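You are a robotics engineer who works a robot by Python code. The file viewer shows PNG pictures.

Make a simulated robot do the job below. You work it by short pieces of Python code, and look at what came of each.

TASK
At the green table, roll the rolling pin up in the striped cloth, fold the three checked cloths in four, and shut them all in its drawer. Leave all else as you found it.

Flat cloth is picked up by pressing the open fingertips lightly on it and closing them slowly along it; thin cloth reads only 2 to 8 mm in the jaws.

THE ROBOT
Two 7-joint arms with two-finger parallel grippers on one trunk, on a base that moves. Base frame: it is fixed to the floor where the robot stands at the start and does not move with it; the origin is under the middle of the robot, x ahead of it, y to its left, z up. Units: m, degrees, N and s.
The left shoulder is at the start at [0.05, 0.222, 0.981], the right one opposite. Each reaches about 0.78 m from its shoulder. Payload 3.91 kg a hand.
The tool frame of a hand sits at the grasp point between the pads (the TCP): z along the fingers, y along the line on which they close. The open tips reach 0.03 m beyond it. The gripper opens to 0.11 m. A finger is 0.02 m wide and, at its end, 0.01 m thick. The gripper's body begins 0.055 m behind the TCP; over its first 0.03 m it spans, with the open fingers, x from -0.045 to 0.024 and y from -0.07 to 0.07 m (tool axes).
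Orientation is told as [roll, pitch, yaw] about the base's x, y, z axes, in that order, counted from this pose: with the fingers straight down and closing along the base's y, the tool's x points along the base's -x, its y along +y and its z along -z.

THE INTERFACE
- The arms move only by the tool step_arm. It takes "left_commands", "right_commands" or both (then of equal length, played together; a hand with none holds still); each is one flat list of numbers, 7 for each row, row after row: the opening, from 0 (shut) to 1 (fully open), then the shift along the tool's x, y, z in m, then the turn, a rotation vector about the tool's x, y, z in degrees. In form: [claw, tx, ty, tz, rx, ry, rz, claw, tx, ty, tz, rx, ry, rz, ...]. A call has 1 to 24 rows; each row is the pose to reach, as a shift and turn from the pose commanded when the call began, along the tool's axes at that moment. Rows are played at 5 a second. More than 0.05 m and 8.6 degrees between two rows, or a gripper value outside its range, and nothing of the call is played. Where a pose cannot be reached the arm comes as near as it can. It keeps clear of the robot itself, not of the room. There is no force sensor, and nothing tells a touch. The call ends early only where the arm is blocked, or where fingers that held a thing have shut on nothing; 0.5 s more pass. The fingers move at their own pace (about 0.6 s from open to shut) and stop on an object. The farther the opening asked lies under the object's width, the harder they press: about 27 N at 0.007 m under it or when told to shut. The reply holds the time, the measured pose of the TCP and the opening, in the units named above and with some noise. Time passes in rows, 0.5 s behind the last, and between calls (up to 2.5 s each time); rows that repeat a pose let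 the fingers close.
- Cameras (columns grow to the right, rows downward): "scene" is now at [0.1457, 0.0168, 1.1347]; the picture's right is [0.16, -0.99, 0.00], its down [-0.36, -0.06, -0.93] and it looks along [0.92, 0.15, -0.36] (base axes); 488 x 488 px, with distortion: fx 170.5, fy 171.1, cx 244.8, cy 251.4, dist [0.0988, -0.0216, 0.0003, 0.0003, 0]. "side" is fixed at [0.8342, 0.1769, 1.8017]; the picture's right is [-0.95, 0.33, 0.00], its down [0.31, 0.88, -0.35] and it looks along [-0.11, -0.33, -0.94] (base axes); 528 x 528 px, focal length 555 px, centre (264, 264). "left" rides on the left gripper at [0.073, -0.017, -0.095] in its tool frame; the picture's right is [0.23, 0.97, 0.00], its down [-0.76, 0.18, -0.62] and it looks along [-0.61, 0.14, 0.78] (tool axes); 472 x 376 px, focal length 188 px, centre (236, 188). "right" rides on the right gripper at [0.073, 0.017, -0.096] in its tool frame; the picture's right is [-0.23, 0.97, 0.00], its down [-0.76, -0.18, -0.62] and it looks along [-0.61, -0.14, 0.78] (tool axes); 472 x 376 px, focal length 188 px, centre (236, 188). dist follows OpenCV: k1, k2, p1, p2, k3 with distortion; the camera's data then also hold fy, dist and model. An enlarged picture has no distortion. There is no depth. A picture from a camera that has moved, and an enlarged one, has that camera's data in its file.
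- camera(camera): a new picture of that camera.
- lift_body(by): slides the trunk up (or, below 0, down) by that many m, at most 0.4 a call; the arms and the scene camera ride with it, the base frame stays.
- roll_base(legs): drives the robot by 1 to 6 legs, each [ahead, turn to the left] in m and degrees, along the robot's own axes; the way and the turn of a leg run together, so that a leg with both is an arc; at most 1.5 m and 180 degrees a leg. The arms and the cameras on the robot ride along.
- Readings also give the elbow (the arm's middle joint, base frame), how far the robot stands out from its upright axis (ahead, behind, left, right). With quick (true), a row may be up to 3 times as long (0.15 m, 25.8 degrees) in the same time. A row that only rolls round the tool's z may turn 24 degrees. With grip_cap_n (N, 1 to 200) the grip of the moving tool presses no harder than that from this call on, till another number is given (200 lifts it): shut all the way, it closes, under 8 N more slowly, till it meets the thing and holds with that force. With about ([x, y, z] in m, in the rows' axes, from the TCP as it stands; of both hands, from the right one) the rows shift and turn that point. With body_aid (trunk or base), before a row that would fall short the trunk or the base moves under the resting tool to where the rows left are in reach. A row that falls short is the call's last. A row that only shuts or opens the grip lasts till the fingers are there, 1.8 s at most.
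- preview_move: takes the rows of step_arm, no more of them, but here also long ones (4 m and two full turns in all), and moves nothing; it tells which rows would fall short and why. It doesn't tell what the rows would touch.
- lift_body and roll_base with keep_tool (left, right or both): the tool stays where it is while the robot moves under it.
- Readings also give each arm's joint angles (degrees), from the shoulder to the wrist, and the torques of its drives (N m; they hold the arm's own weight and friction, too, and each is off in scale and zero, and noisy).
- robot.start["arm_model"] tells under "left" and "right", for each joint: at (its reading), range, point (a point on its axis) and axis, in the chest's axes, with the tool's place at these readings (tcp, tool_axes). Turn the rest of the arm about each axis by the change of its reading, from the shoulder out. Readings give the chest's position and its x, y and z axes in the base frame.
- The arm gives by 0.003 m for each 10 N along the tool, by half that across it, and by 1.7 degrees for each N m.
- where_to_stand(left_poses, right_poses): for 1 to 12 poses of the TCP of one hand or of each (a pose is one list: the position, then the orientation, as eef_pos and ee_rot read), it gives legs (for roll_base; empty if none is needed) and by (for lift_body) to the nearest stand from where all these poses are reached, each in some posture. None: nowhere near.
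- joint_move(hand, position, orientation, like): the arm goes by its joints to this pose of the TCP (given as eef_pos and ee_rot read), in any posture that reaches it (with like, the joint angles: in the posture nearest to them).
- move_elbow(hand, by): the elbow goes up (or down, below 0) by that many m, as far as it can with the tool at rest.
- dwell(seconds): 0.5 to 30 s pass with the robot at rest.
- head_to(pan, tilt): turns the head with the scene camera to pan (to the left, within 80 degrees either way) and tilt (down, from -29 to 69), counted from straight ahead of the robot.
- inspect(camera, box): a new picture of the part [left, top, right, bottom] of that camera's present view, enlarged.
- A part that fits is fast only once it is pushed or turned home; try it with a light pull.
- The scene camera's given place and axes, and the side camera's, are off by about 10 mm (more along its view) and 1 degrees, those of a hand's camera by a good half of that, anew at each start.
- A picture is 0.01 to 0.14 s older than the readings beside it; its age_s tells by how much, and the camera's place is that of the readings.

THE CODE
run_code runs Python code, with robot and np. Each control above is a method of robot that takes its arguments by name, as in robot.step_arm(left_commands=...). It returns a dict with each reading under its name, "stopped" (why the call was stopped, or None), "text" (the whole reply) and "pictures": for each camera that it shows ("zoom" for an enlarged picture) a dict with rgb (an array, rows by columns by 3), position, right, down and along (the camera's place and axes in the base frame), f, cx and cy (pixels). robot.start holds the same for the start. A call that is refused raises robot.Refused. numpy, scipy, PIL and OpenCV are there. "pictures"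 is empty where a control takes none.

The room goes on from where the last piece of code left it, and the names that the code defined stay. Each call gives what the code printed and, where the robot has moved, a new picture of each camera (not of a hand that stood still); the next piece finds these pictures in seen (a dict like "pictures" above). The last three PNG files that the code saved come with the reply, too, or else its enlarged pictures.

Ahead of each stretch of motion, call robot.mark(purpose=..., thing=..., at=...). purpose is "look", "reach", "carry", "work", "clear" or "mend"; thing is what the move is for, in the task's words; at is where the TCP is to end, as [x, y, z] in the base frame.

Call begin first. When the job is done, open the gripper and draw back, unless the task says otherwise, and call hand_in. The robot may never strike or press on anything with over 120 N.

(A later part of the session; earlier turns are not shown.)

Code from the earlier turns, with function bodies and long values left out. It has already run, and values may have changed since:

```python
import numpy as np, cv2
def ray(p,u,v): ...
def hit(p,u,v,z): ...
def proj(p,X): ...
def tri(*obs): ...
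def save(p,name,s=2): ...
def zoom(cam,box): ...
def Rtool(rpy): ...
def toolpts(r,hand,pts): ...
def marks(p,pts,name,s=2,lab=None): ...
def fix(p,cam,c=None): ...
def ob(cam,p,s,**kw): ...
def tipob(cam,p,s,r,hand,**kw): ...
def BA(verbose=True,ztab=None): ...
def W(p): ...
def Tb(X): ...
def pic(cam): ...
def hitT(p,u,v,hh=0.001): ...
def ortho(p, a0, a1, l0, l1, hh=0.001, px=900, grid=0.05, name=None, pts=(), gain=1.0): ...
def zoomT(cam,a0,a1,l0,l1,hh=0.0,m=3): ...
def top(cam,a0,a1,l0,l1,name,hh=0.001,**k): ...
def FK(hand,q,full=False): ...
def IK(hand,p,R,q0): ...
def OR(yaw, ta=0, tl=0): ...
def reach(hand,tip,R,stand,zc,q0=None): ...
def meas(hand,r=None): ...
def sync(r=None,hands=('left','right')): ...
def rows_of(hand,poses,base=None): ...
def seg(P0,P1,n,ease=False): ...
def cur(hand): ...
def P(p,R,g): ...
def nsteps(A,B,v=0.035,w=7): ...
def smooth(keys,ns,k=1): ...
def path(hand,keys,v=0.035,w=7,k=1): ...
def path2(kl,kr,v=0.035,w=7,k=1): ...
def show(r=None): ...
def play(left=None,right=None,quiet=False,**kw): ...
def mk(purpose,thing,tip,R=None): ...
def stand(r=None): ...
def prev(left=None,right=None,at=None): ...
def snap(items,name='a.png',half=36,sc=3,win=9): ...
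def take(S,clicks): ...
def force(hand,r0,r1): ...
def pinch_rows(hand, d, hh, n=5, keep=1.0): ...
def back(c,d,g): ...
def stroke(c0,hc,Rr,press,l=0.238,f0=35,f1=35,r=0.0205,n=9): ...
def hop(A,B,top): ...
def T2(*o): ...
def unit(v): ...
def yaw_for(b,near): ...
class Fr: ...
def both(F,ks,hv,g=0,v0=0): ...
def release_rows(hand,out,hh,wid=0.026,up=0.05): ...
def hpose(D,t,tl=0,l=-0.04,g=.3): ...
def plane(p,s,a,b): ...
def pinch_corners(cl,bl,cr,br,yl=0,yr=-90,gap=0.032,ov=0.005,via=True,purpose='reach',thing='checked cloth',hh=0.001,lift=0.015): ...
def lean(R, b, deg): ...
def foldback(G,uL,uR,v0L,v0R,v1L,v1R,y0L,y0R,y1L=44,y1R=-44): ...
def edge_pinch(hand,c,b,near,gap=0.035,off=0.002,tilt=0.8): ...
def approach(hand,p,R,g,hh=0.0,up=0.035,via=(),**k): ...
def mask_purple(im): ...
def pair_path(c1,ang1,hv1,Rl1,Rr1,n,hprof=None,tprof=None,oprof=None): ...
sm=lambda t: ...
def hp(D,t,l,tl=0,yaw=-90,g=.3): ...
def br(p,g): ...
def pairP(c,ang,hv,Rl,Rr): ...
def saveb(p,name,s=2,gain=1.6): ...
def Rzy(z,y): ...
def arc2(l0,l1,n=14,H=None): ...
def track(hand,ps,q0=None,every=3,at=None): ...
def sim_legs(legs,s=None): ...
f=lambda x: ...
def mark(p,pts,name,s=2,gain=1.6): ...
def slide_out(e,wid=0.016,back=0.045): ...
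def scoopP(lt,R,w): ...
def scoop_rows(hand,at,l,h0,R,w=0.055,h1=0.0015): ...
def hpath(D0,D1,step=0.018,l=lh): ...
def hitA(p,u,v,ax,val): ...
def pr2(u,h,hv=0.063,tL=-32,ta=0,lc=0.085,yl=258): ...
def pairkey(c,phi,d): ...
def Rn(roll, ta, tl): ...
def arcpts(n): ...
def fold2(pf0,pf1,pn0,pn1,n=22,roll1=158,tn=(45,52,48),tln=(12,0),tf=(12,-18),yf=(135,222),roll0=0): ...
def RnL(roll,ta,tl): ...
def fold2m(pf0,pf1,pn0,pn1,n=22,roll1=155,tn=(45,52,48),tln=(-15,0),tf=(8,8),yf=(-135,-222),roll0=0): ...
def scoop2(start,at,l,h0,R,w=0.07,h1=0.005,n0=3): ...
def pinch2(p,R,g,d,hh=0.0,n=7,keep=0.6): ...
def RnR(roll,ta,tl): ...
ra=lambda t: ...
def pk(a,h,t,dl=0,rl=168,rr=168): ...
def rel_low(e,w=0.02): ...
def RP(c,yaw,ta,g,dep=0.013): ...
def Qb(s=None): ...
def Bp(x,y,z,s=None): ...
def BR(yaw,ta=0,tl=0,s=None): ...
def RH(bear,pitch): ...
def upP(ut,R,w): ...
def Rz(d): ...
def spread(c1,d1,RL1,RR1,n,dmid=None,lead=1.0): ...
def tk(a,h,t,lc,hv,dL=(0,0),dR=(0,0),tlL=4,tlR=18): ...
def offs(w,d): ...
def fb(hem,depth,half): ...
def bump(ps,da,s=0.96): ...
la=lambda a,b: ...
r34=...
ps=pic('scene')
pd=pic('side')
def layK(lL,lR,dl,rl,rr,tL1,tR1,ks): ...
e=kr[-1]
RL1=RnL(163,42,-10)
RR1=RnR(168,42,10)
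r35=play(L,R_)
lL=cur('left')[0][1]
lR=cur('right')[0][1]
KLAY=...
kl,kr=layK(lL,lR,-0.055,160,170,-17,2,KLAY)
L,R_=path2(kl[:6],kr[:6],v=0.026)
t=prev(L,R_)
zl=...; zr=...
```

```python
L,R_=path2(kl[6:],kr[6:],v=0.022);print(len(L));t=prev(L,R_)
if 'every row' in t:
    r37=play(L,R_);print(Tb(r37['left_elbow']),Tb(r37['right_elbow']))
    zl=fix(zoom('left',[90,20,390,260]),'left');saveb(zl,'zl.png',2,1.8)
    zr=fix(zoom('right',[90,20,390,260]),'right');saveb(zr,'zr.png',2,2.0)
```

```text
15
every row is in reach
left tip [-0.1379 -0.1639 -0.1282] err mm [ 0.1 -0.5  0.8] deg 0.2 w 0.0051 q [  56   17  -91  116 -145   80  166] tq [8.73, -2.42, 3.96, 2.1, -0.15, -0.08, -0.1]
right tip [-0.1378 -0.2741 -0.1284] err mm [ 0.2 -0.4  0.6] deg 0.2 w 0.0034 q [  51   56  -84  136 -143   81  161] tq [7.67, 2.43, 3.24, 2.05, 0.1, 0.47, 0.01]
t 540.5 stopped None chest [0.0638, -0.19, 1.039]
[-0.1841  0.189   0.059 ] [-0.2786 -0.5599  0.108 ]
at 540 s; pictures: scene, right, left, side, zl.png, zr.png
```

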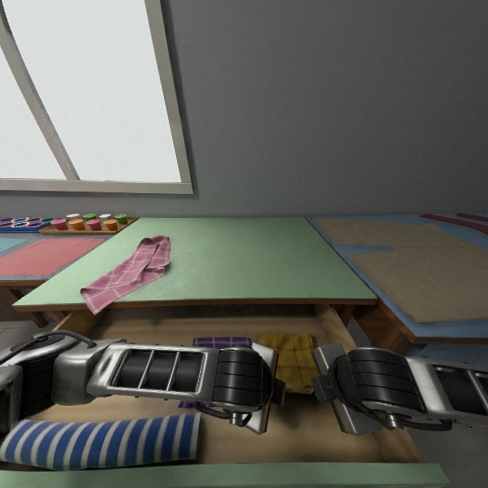

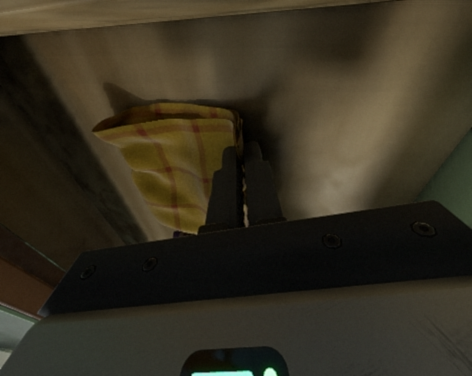

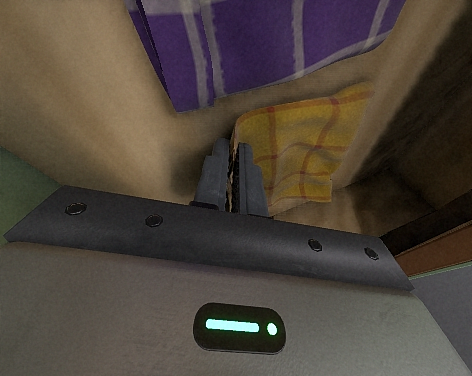

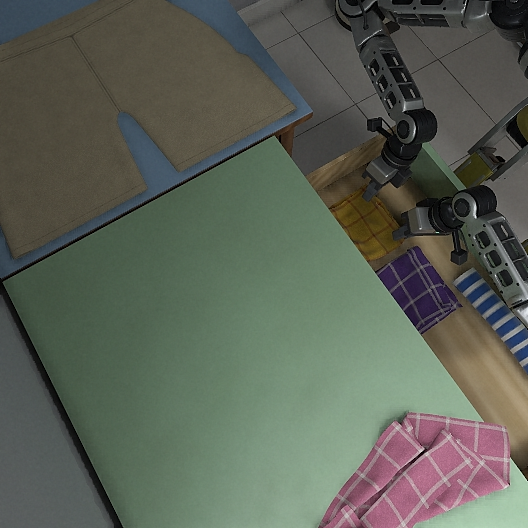

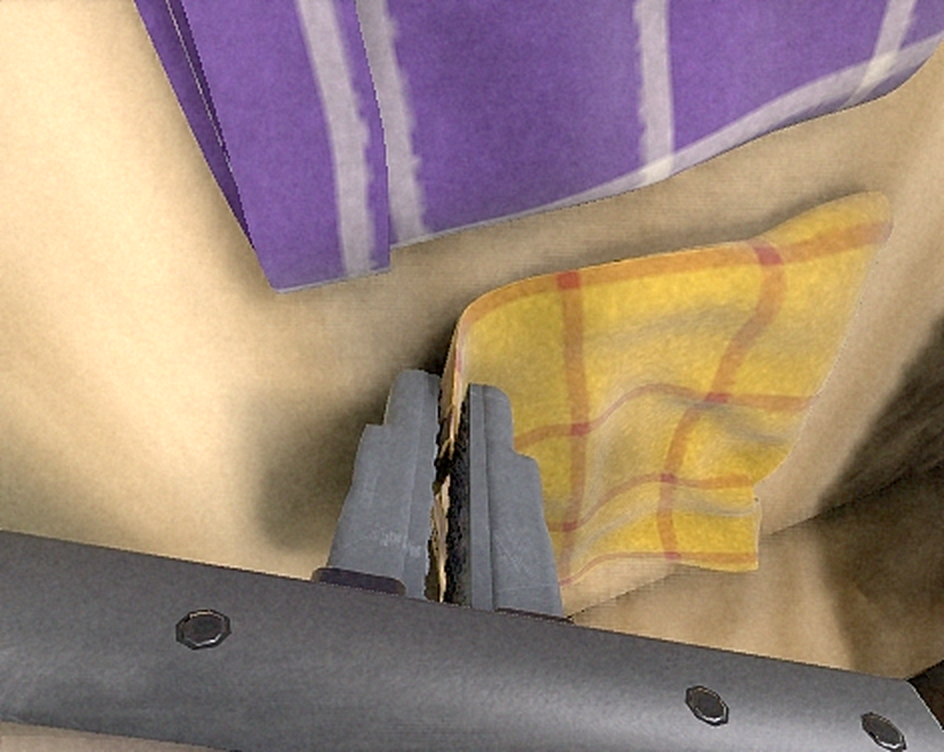

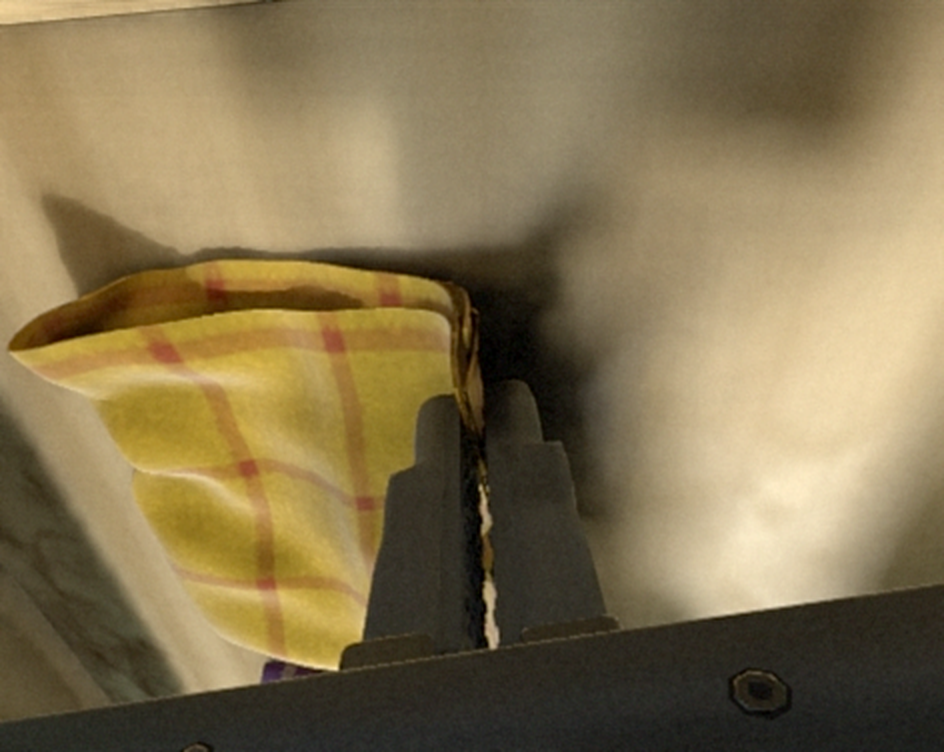

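```python
zs=zoomT('scene',-0.14,0.02,-0.32,-0.13,hh=-0.135);saveb(zs,'zs.png',2,2.0)
zr=fix(zoom('right',[80,65,260,175]),'right');saveb(zr,'zr.png',2,2.6)
zd=zoomT('side',-0.17,-0.04,-0.32,-0.13,hh=-0.135);saveb(zd,'zd.png',2,1.8)
```

```text
at 540 s; pictures: zs.png, zr.png, zd.png
```

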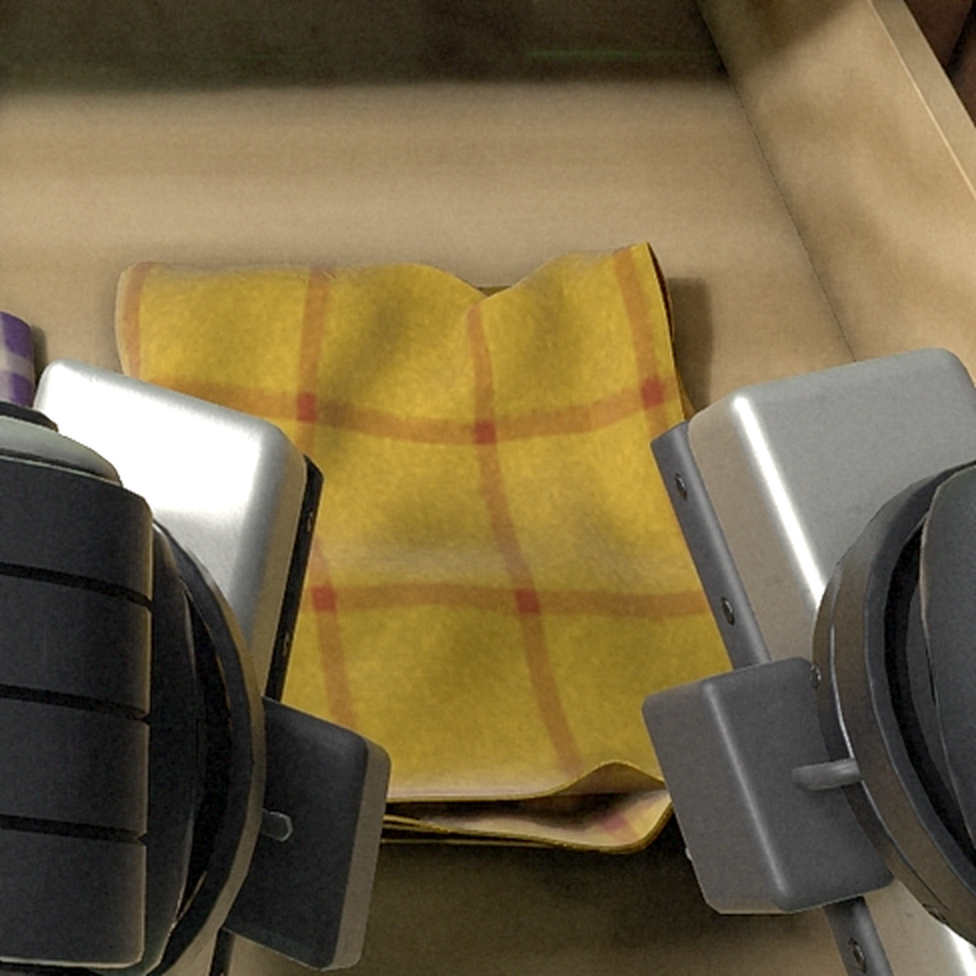

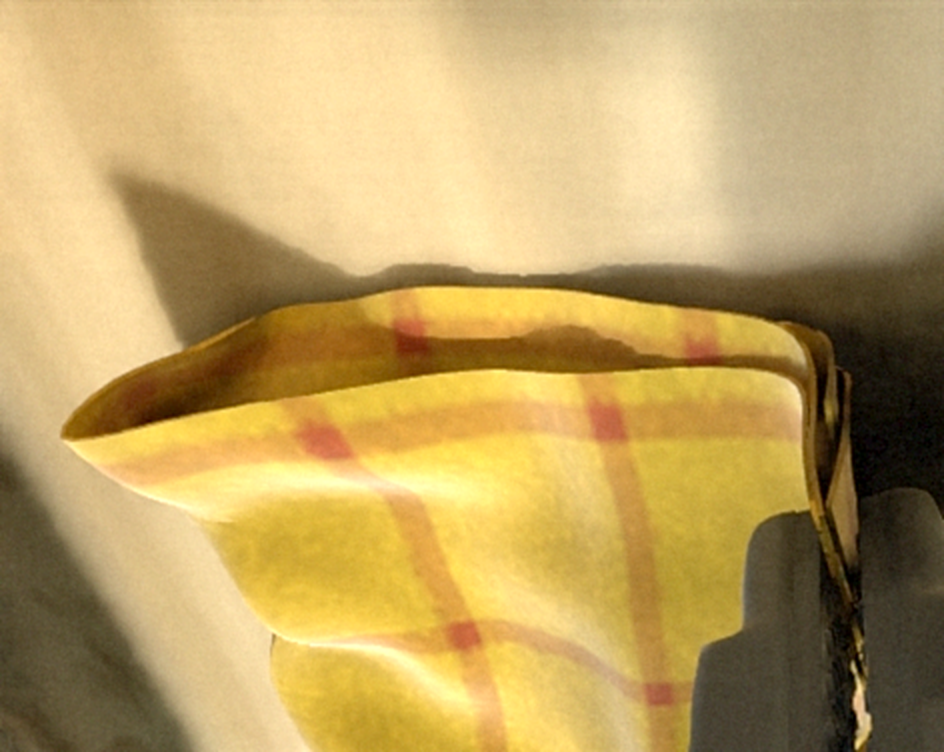

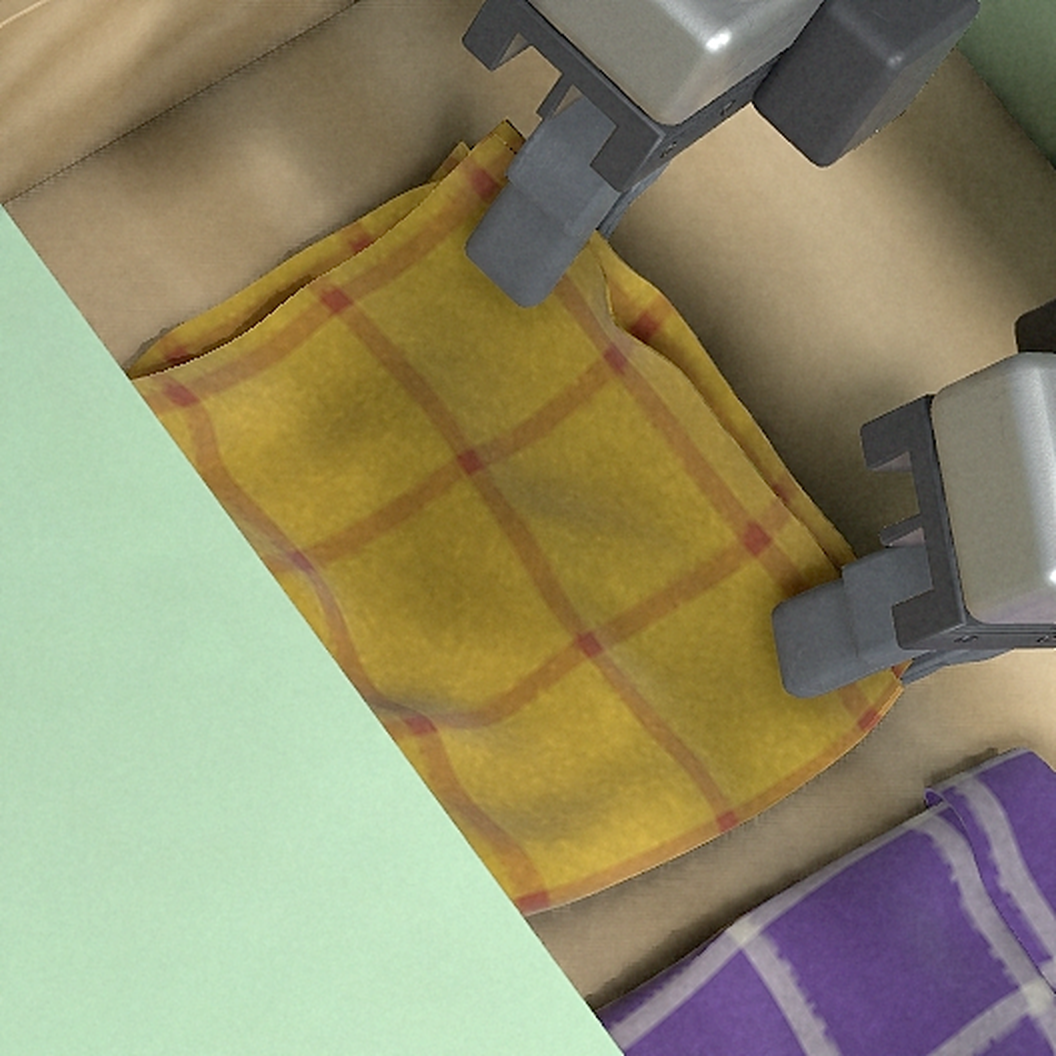

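```python
print('top corner',T2((zr,2,62,438),(zs,2,645,245)))
for u,v in((120,178),(180,345),(260,315),(360,280),(560,285),(200,520),(270,650)): print(u,v,hitT(zr,u/2,v/2,-0.142))
print('lower far edge',hitT(zs,490/2,289/2,-0.138))
mark(zr,[(-0.005,-0.289,-0.140),(-0.05,-0.294,-0.141),(-0.1,-0.298,-0.141),(-0.005,-0.25,-0.14)],'zr.png',2,2.6)
```

```text
top corner (array([-0.0223, -0.2908, -0.1084]), [0.0, 0.0])
120 178 [-0.0149 -0.3178 -0.142 ]
180 345 [-0.0111 -0.292  -0.142 ]
260 315 [-0.0321 -0.2982 -0.142 ]
360 280 [-0.0551 -0.3047 -0.142 ]
560 285 [-0.0904 -0.3056 -0.142 ]
200 520 [ 0.0059 -0.256  -0.142 ]
270 650 [ 0.0048 -0.2238 -0.142 ]
lower far edge [-0.0154 -0.2552 -0.138 ]
at 540 s; pictures: zr.png
```

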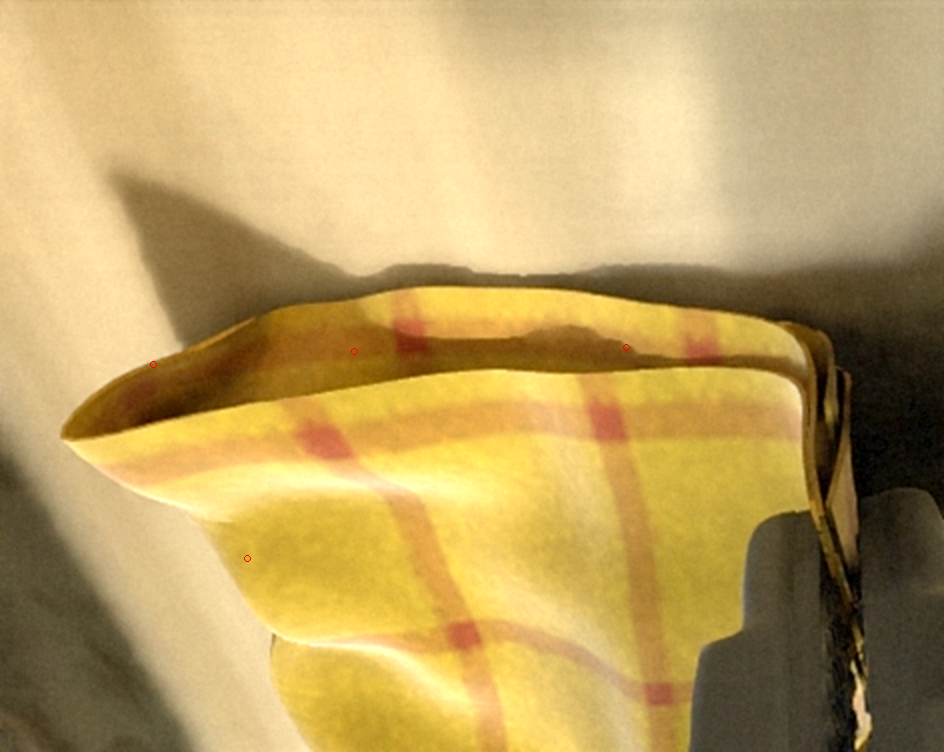

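```python
L=rel_low(cur('left'));R_=rel_low(cur('right'))
L=[P(p-[0,0,0.003],R,g) for p,R,g in L];R_=[P(p-[0,0,0.003],R,g) for p,R,g in R_]
RP0=RnL(0,45,26);pre=scoopP((-0.05,0.235,-0.04),RP0,0.078)
kl=[L[-1],P((-0.13,-0.14,-0.02),RnL(148,20,-14),0.3),P((-0.08,-0.02,0.05),RnL(100,28,-4),0.5),P((-0.065,0.14,0.04),RnL(40,38,12),0.7),pre]
kr=[R_[-1],P((-0.13,-0.275,-0.02),RnR(158,20,2),0.3),P((-0.06,-0.28,0.08),RnR(120,30,5),0.4),P((0.0,-0.275,0.135),OR(-165,48,25),0.4),P((0.02,-0.26,0.14),RH(48,20),0.4)]
ns=[max(nsteps(a,b,0.04,8.2),nsteps(c,d,0.04,8.2)) for a,b,c,d in zip(kl[:-1],kl[1:],kr[:-1],kr[1:])];print(ns)
L2=smooth(kl,ns);R2=smooth(kr,ns)
track('left',L+L2,every=5);track('right',R_+R2,every=5)
```

```text
[2, 7, 8, 5]
0 [  56.   17.  -91.  116. -145.   80.  166.] 0.0 elbow [-0.184  0.188  0.059] wrist [-0.207 -0.099  0.07 ]
5 [  64.   18.  -85.  125. -134.   90.  163.] 0.0 elbow [-0.163  0.195  0.097] wrist [-0.213 -0.086  0.145]
10 [  81.   27.  -82.  129. -118.   95.  127.] 0.0 elbow [-0.155  0.241  0.179] wrist [-0.189 -0.043  0.22 ]
15 [  90.   42.  -85.  134. -116.   95.   86.] 0.0 elbow [-0.19   0.305  0.222] wrist [-0.182  0.017  0.24 ]
20 [  95.   58.  -96.  141. -127.   94.   44.] 0.0 elbow [-0.25   0.362  0.233] wrist [-0.193  0.079  0.216]
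25 [  94.   65. -113.  134. -148.   89.    4.] 0.0 elbow [-0.281  0.382  0.224] wrist [-0.168  0.128  0.146]
26 [  94.   65. -116.  131. -153.   88.   -2.] 0.0 elbow [-0.283  0.383  0.221] wrist [-0.162  0.139  0.127]
0 [  51.   56.  -84.  135. -143.   81.  161.] 0.0 elbow [-0.279 -0.56   0.108] wrist [-0.21  -0.281  0.079]
5 [  56.   57.  -73.  143. -129.   92.  154.] 2.6 elbow [-0.272 -0.564  0.127] wrist [-0.213 -0.282  0.153]
10 [  71.   57.  -66.  140. -116.   95.  122.] 0.0 elbow [-0.251 -0.563  0.171] wrist [-0.186 -0.289  0.235]
15 [  77.   60.  -63.  136. -116.   87.   91.] 0.0 elbow [-0.261 -0.573  0.192] wrist [-0.173 -0.309  0.27 ]
20 [  74.   69.  -62.  134. -119.   64.   60.] 0.0 elbow [-0.298 -0.594  0.196] wrist [-0.164 -0.348  0.265]
25 [  68.   75.  -65.  126. -102.   29.   14.] 0.0 elbow [-0.333 -0.607  0.194] wrist [-0.13  -0.403  0.224]
26 [ 66.  75. -64. 122. -90.  25.  -4.] 0.0 elbow [-0.332 -0.607  0.19 ] wrist [-0.118 -0.414  0.215]
at 540 s; pictures: none, as the robot has not moved
```

```python
kr[1]=P((-0.112,-0.275,-0.025),RnR(158,17,2),0.3)
R_=R_[:-1]+[P(R_[-1][0]+[0.006,0,0],R_[-1][1],R_[-1][2])];kr[0]=R_[-1]
R2=smooth(kr,ns);track('right',R_+R2,every=30)
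t=prev(L+L2[:10],R_+R2[:10])
mk('clear','yellow checked cloth',R2[1][0],R2[1][1])
play(L+L2[:2],R_+R2[:2],quiet=True)
mk('reach','pink checked cloth',(-0.012,0.25,0.008),RP0)
r38=play(L2[2:],R2[2:])
zs=top('scene',-0.22,0.04,-0.35,0.07,'ts.png',hh=-0.135,grid=0.02,gain=1.8)
zl=fix(zoom('left',[120,40,360,230]),'left');saveb(zl,'zl.png',2,1.3)
zd=top('side',-0.08,0.16,0.1,0.34,'td.png',grid=0.02,gain=1.1)
```

```text
0 [  51.   56.  -84.  135. -143.   81.  161.] 0.0 elbow [-0.279 -0.56   0.108] wrist [-0.21  -0.281  0.079]
26 [ 70.  75. -69. 122. -89.  24.  -4.] 0.0 elbow [-0.332 -0.607  0.196] wrist [-0.118 -0.414  0.215]
every row is in reach
left tip [-0.0222  0.2353 -0.0125] err mm [ 0.2  0.3 -0.1] deg 0.2 w 0.0772 q [  88   66 -110  131 -154   89   -4] tq [7.87, 0.58, 4.72, 0.89, -0.55, 0.37, -0.01]
right tip [ 0.0208 -0.2606  0.1399] err mm [ 0.8 -0.6 -0.1] deg 0.3 w 0.0439 q [ 71  75 -70 122 -90  24  -4] tq [8.84, 1.77, 6.19, 0.49, 0.0, -0.9, 0.11]
t 547.1 stopped None chest [0.0637, -0.1901, 1.04]
at 547 s; pictures: scene, right, left, side, ts.png, zl.png, td.png
```

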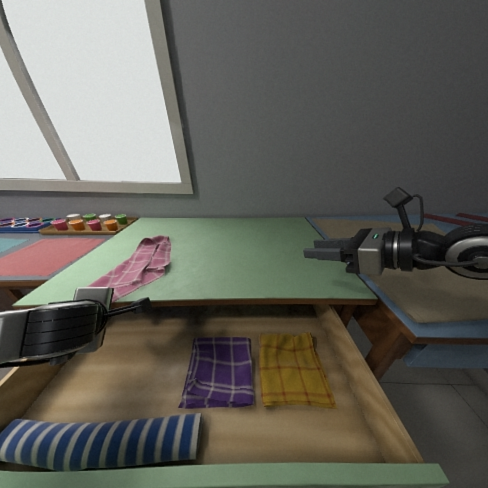

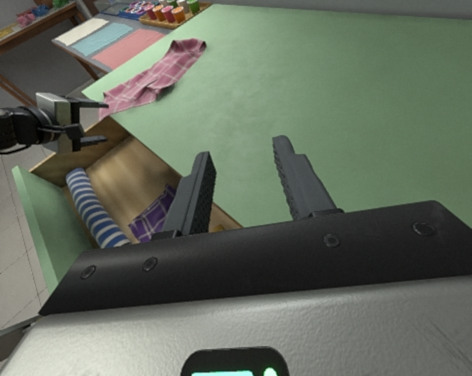

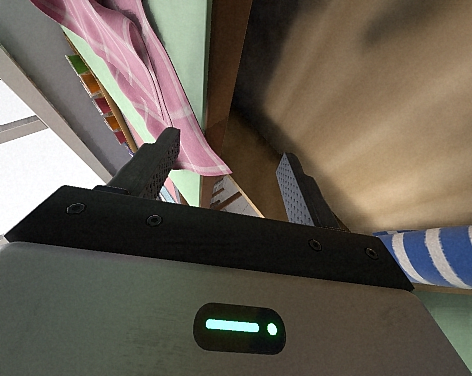

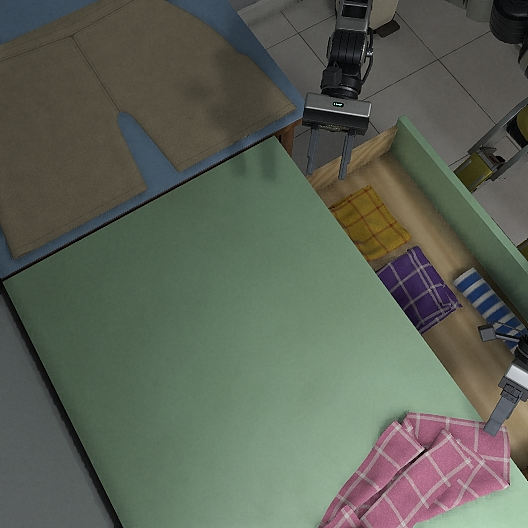

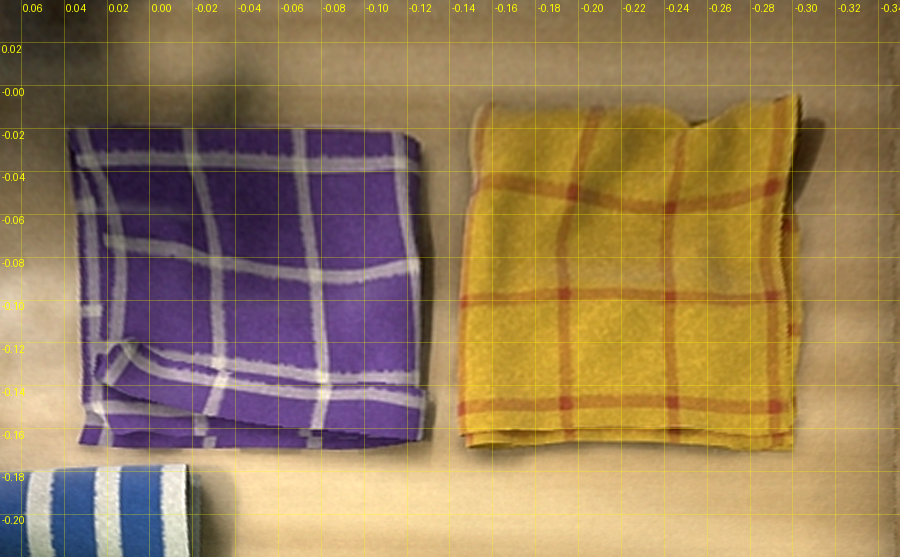

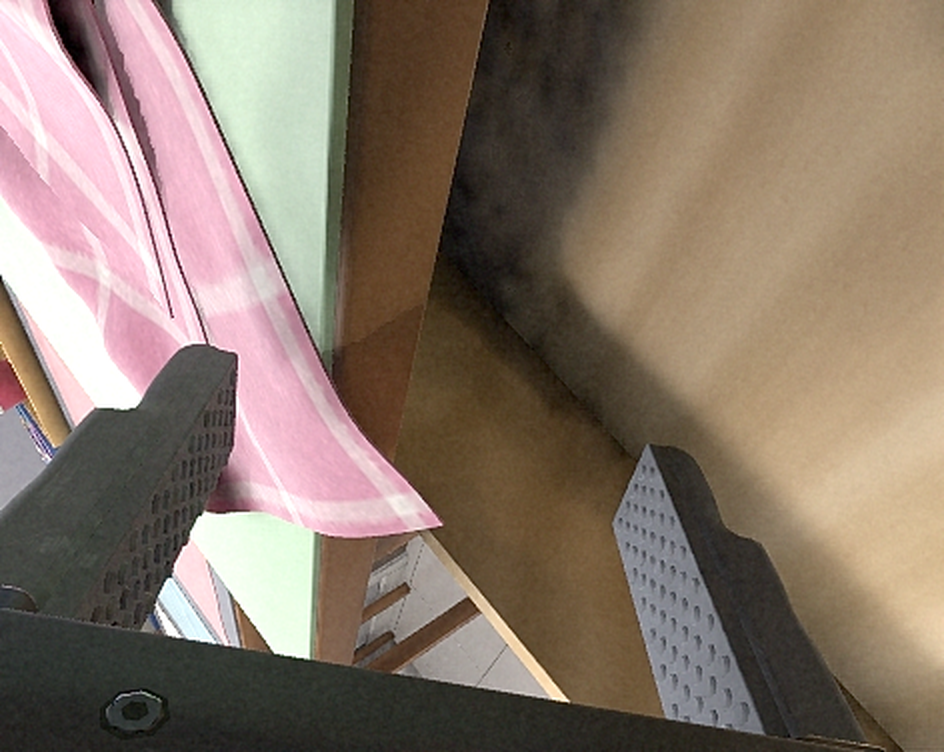

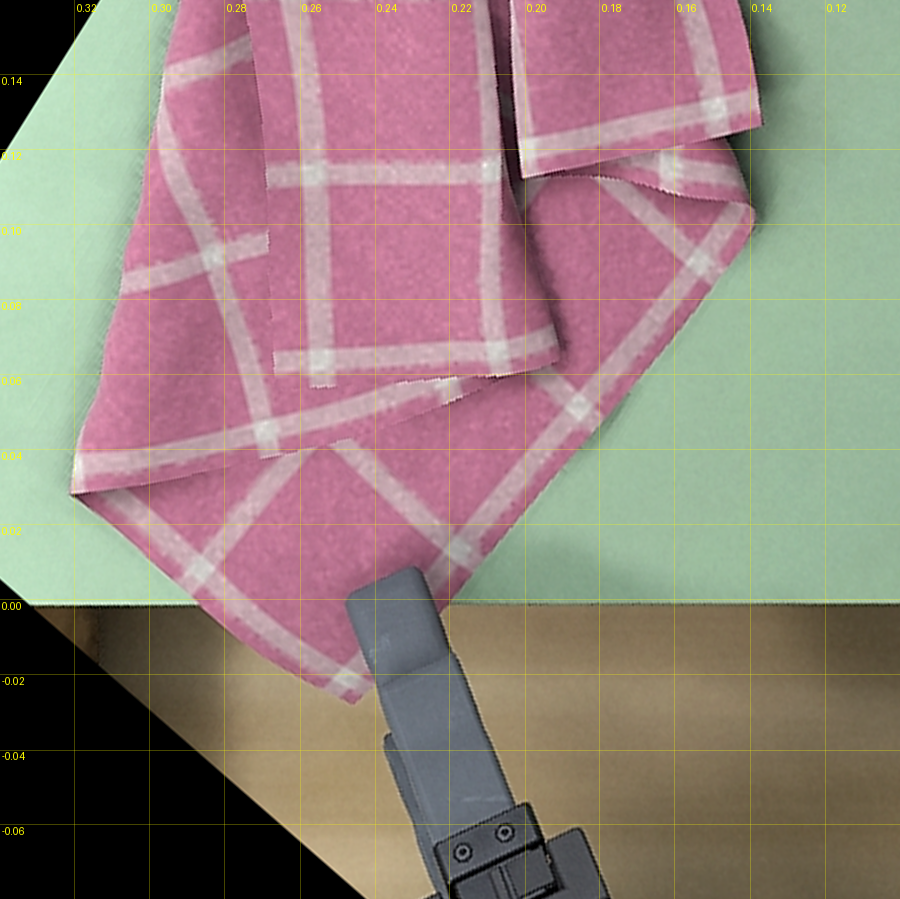

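```python
uv=proj(zd,W((-0.028,0.245,0.001)));c,e=T2((zl,2,443,525),(zd,1,uv[0],uv[1]));print(c,e)
lt=c[1]+0.010
m=scoopP((-0.032,lt-0.008,-0.042),RP0,0.078)
L=[m]+scoop2(m,-0.013,lt,-0.038,RP0,w=0.076,h1=0.010,n0=2)
t=prev(L)
r39=play(L);print(force('left',r38,r39))
zl=fix(zoom('left',[150,70,330,210]),'left');saveb(zl,'zl.png',2,1.3)
zd=top('side',-0.08,0.16,0.1,0.34,'td.png',grid=0.02,gain=1.1)
```

```text
[-0.0326  0.2471 -0.0087] [0.0008, 0.0008]
every row is in reach
left tip [-0.0115  0.2576  0.0124] err mm [0.5 0.5 1.4] deg 0.2 w 0.0017 q [  92   70 -109  130 -151   85  -10] tq [6.37, -0.86, 3.89, 0.81, -0.35, 0.21, -0.03]
right tip [ 0.0205 -0.2606  0.1398] err mm [ 0.5 -0.6 -0.2] deg 0.3 w 0.0439 q [ 71  75 -70 122 -90  24  -4] tq [8.84, 1.88, 6.15, 0.32, 0.07, -0.97, 0.08]
t 549.6 stopped None chest [0.0638, -0.1902, 1.0418]
[-3.3076  1.564   4.8607]
at 550 s; pictures: scene, left, side, zl.png, td.png
```

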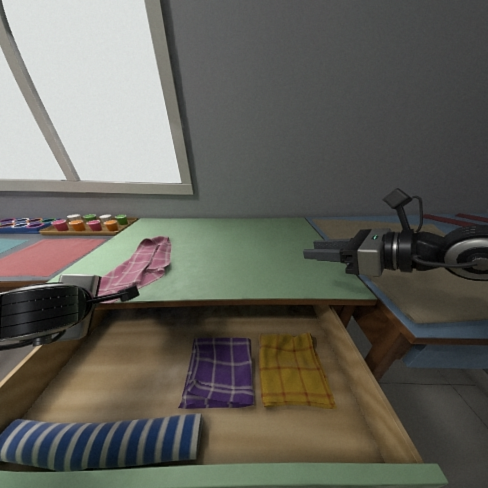

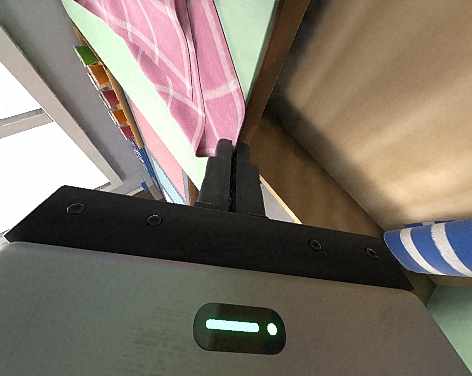

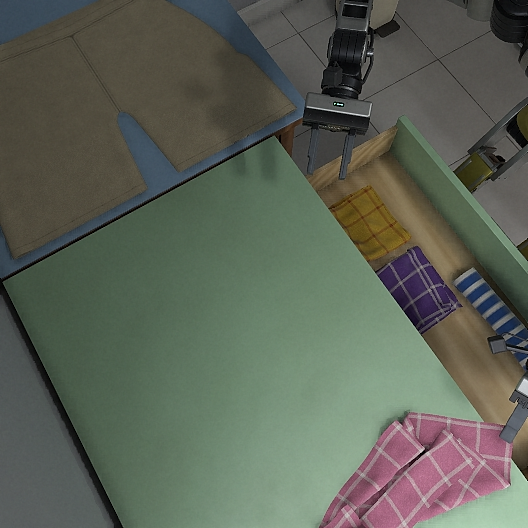

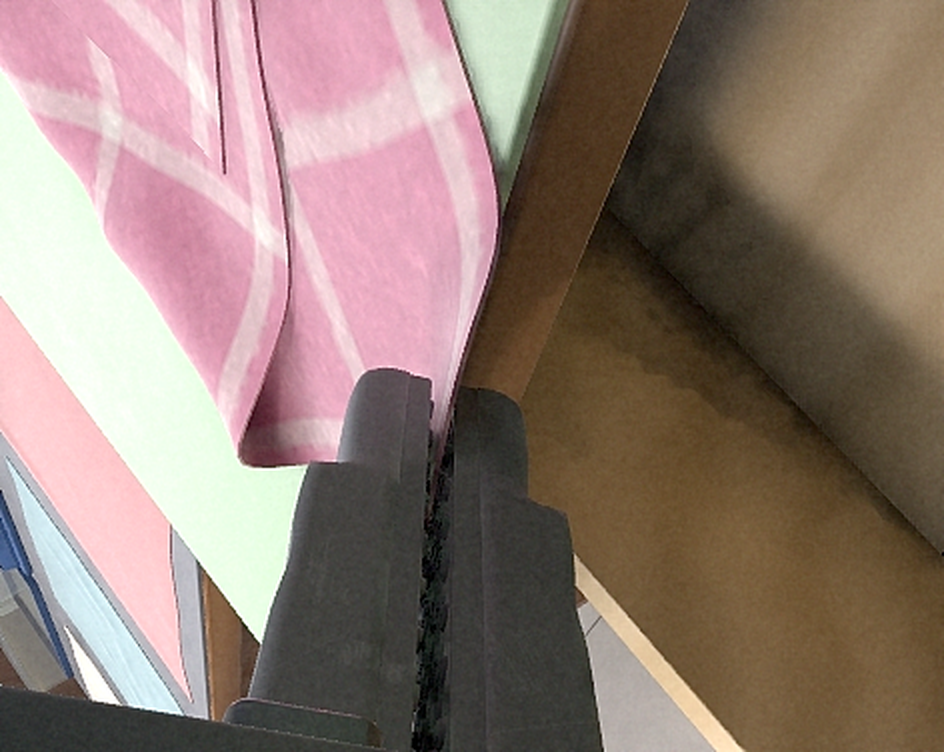

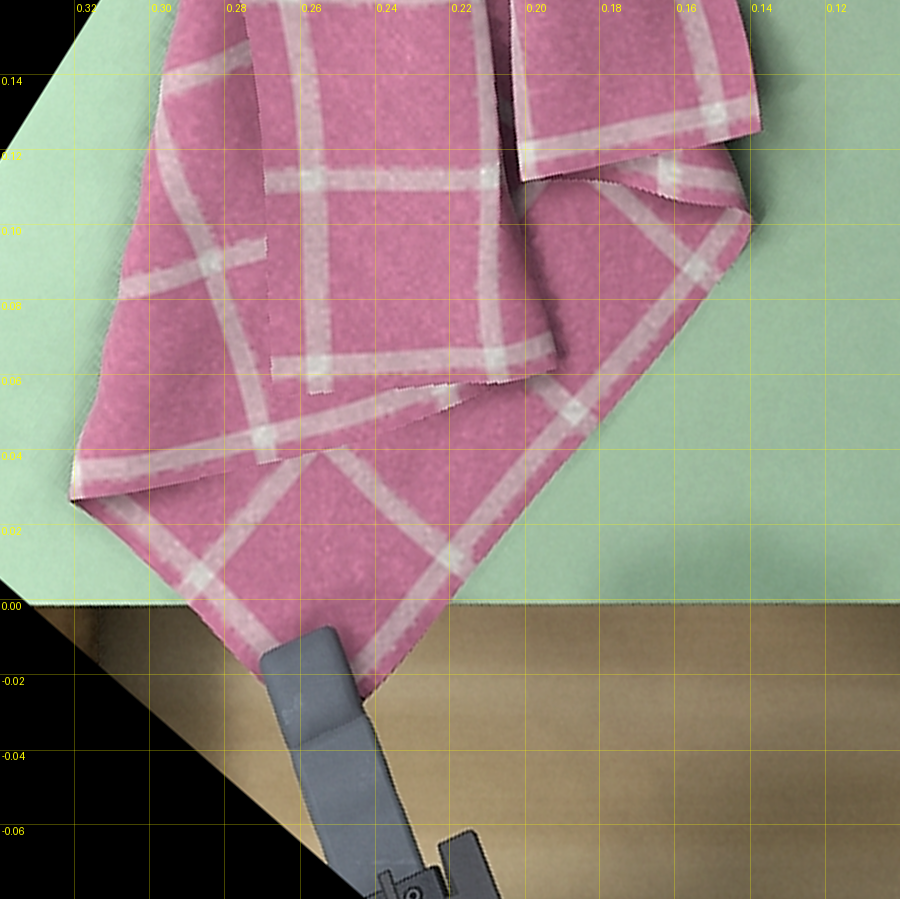

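```python
show()
s=pic('scene');saveb(s,'s.png',2,1.3)
d=pic('side');saveb(d,'d.png',2,1.3)
l=pic('left');saveb(l,'l.png',2,1.3)
```

```text
left tip [-0.0115  0.2576  0.0124] err mm [0.5 0.5 1.4] deg 0.2 w 0.0017 q [  92   70 -109  130 -151   85  -10] tq [6.37, -0.86, 3.89, 0.81, -0.35, 0.21, -0.03]
right tip [ 0.0205 -0.2606  0.1398] err mm [ 0.5 -0.6 -0.2] deg 0.3 w 0.0439 q [ 71  75 -70 122 -90  24  -4] tq [8.84, 1.88, 6.15, 0.32, 0.07, -0.97, 0.08]
t 549.6 stopped None chest [0.0638, -0.1902, 1.0418]
at 550 s; pictures: s.png, d.png, l.png
```

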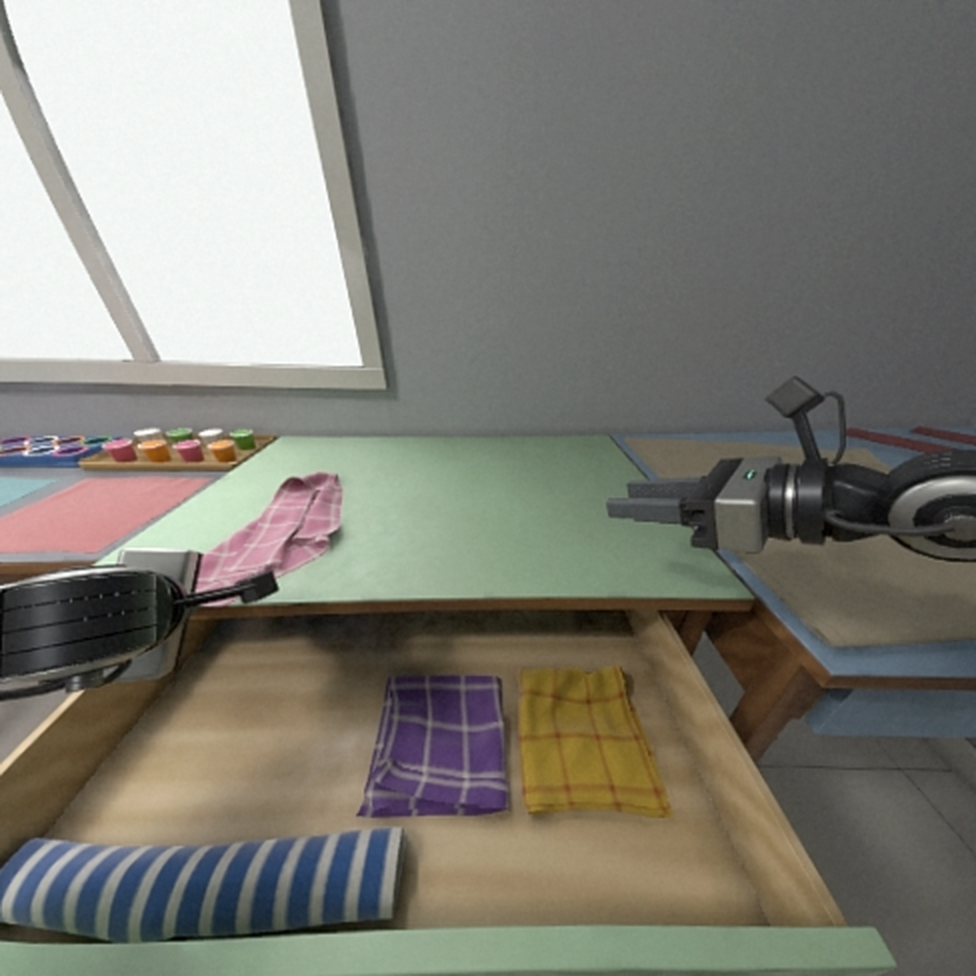

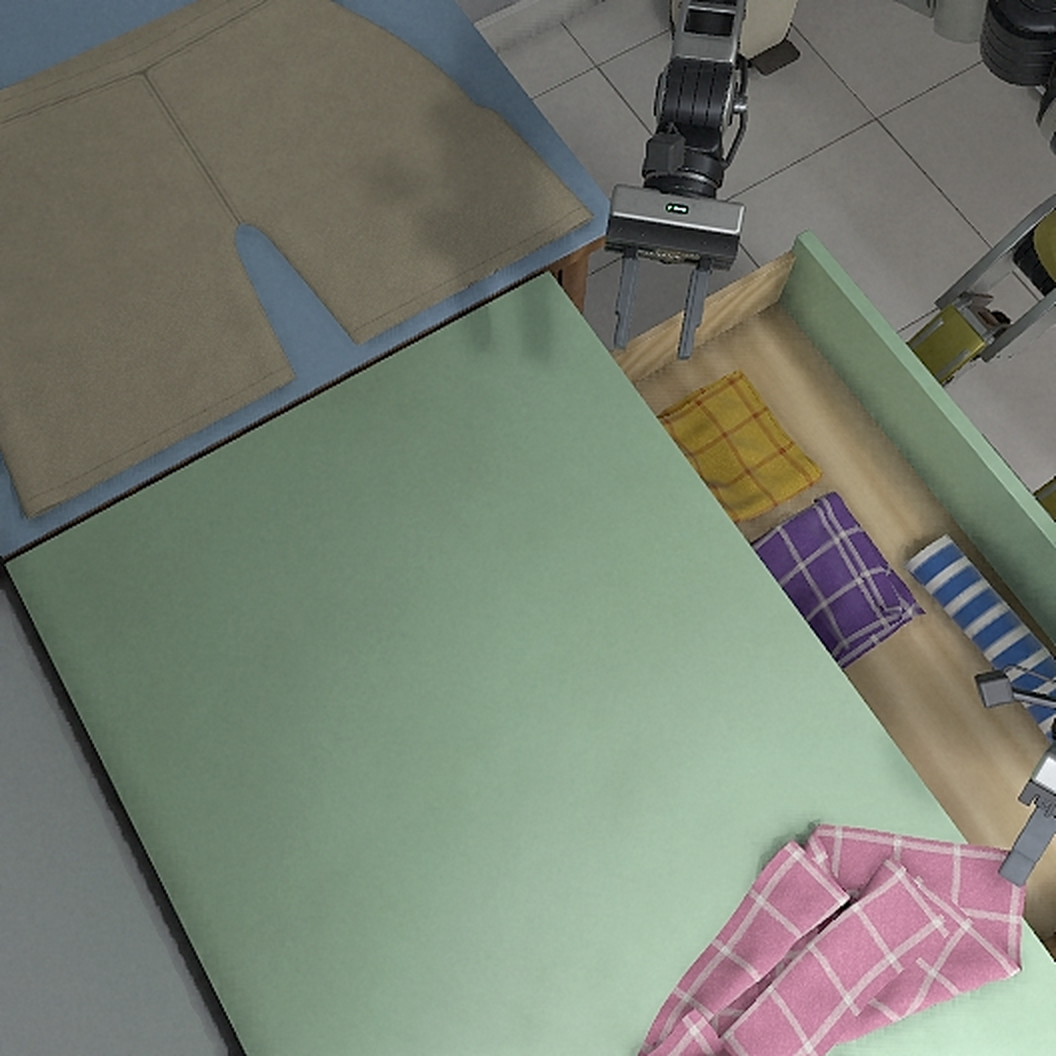

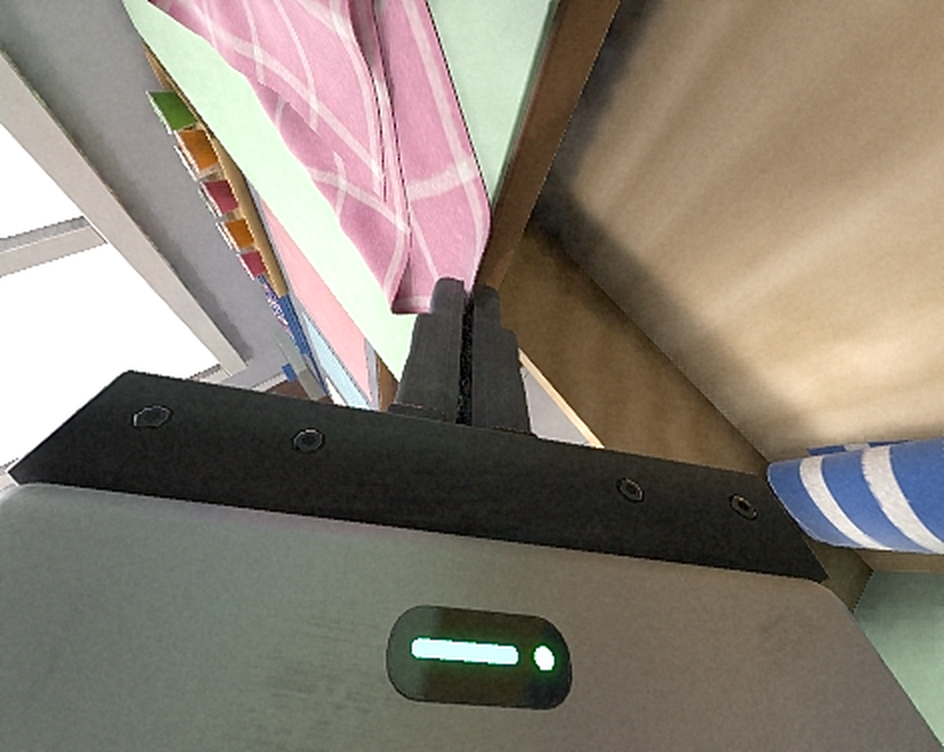

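```python
L=path('left',[P((0.012,0.225,0.09),Rz(-10)@RnL(0,45,16),0),P((0.05,0.10,0.255),Rz(-48)@RnL(0,46,6),0),P((0.07,-0.05,0.385),Rz(-80)@RnL(0,48,0),0)],v=0.03)
print(len(L));track('left',L,every=4);t=prev(L)
if 'every row' in t:
    mk('work','pink checked cloth',L[-1][0],L[-1][1])
    r40=play(L)
    ps=pic('scene');zs=fix(zoom('scene',[90,40,350,300]),'scene');saveb(zs,'zs.png',2,1.6)
    pr=pic('right');saveb(pr,'r.png',2,1.3)
```

```text
17
0 [  96.   73. -106.  131. -146.   80.  -18.] 0.0 elbow [-0.32   0.4    0.229] wrist [-0.152  0.17   0.181]
4 [ 108.   75.  -96.  125. -115.   66.  -50.] 0.0 elbow [-0.334  0.403  0.251] wrist [-0.136  0.196  0.289]
8 [113.  65. -86. 107. -83.  65. -83.] 0.0 elbow [-0.291  0.381  0.281] wrist [-0.089  0.202  0.384]
12 [ 114.   46.  -79.   83.  -64.   74. -107.] 0.0 elbow [-0.225  0.322  0.315] wrist [-0.028  0.17   0.462]
16 [ 117.   19.  -73.   43.  -54.   92. -129.] 0.0 elbow [-0.172  0.202  0.361] wrist [0.042 0.111 0.532]
every row is in reach
left tip [ 0.0698 -0.0504  0.3855] err mm [-0.2 -0.4  0.5] deg 0.2 w 0.0017 q [ 118   19  -75   42  -52   92 -130] tq [12.87, -0.63, 3.48, -0.07, 0.34, -0.89, -0.05]
right tip [ 0.0207 -0.2605  0.1398] err mm [ 0.7 -0.5 -0.2] deg 0.3 w 0.0439 q [ 71  75 -70 122 -90  24  -4] tq [8.71, 1.92, 6.14, 0.14, 0.17, -0.99, 0.01]
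t 553.5 stopped None chest [0.0638, -0.1901, 1.0392]
at 554 s; pictures: scene, left, side, zs.png, r.png
```

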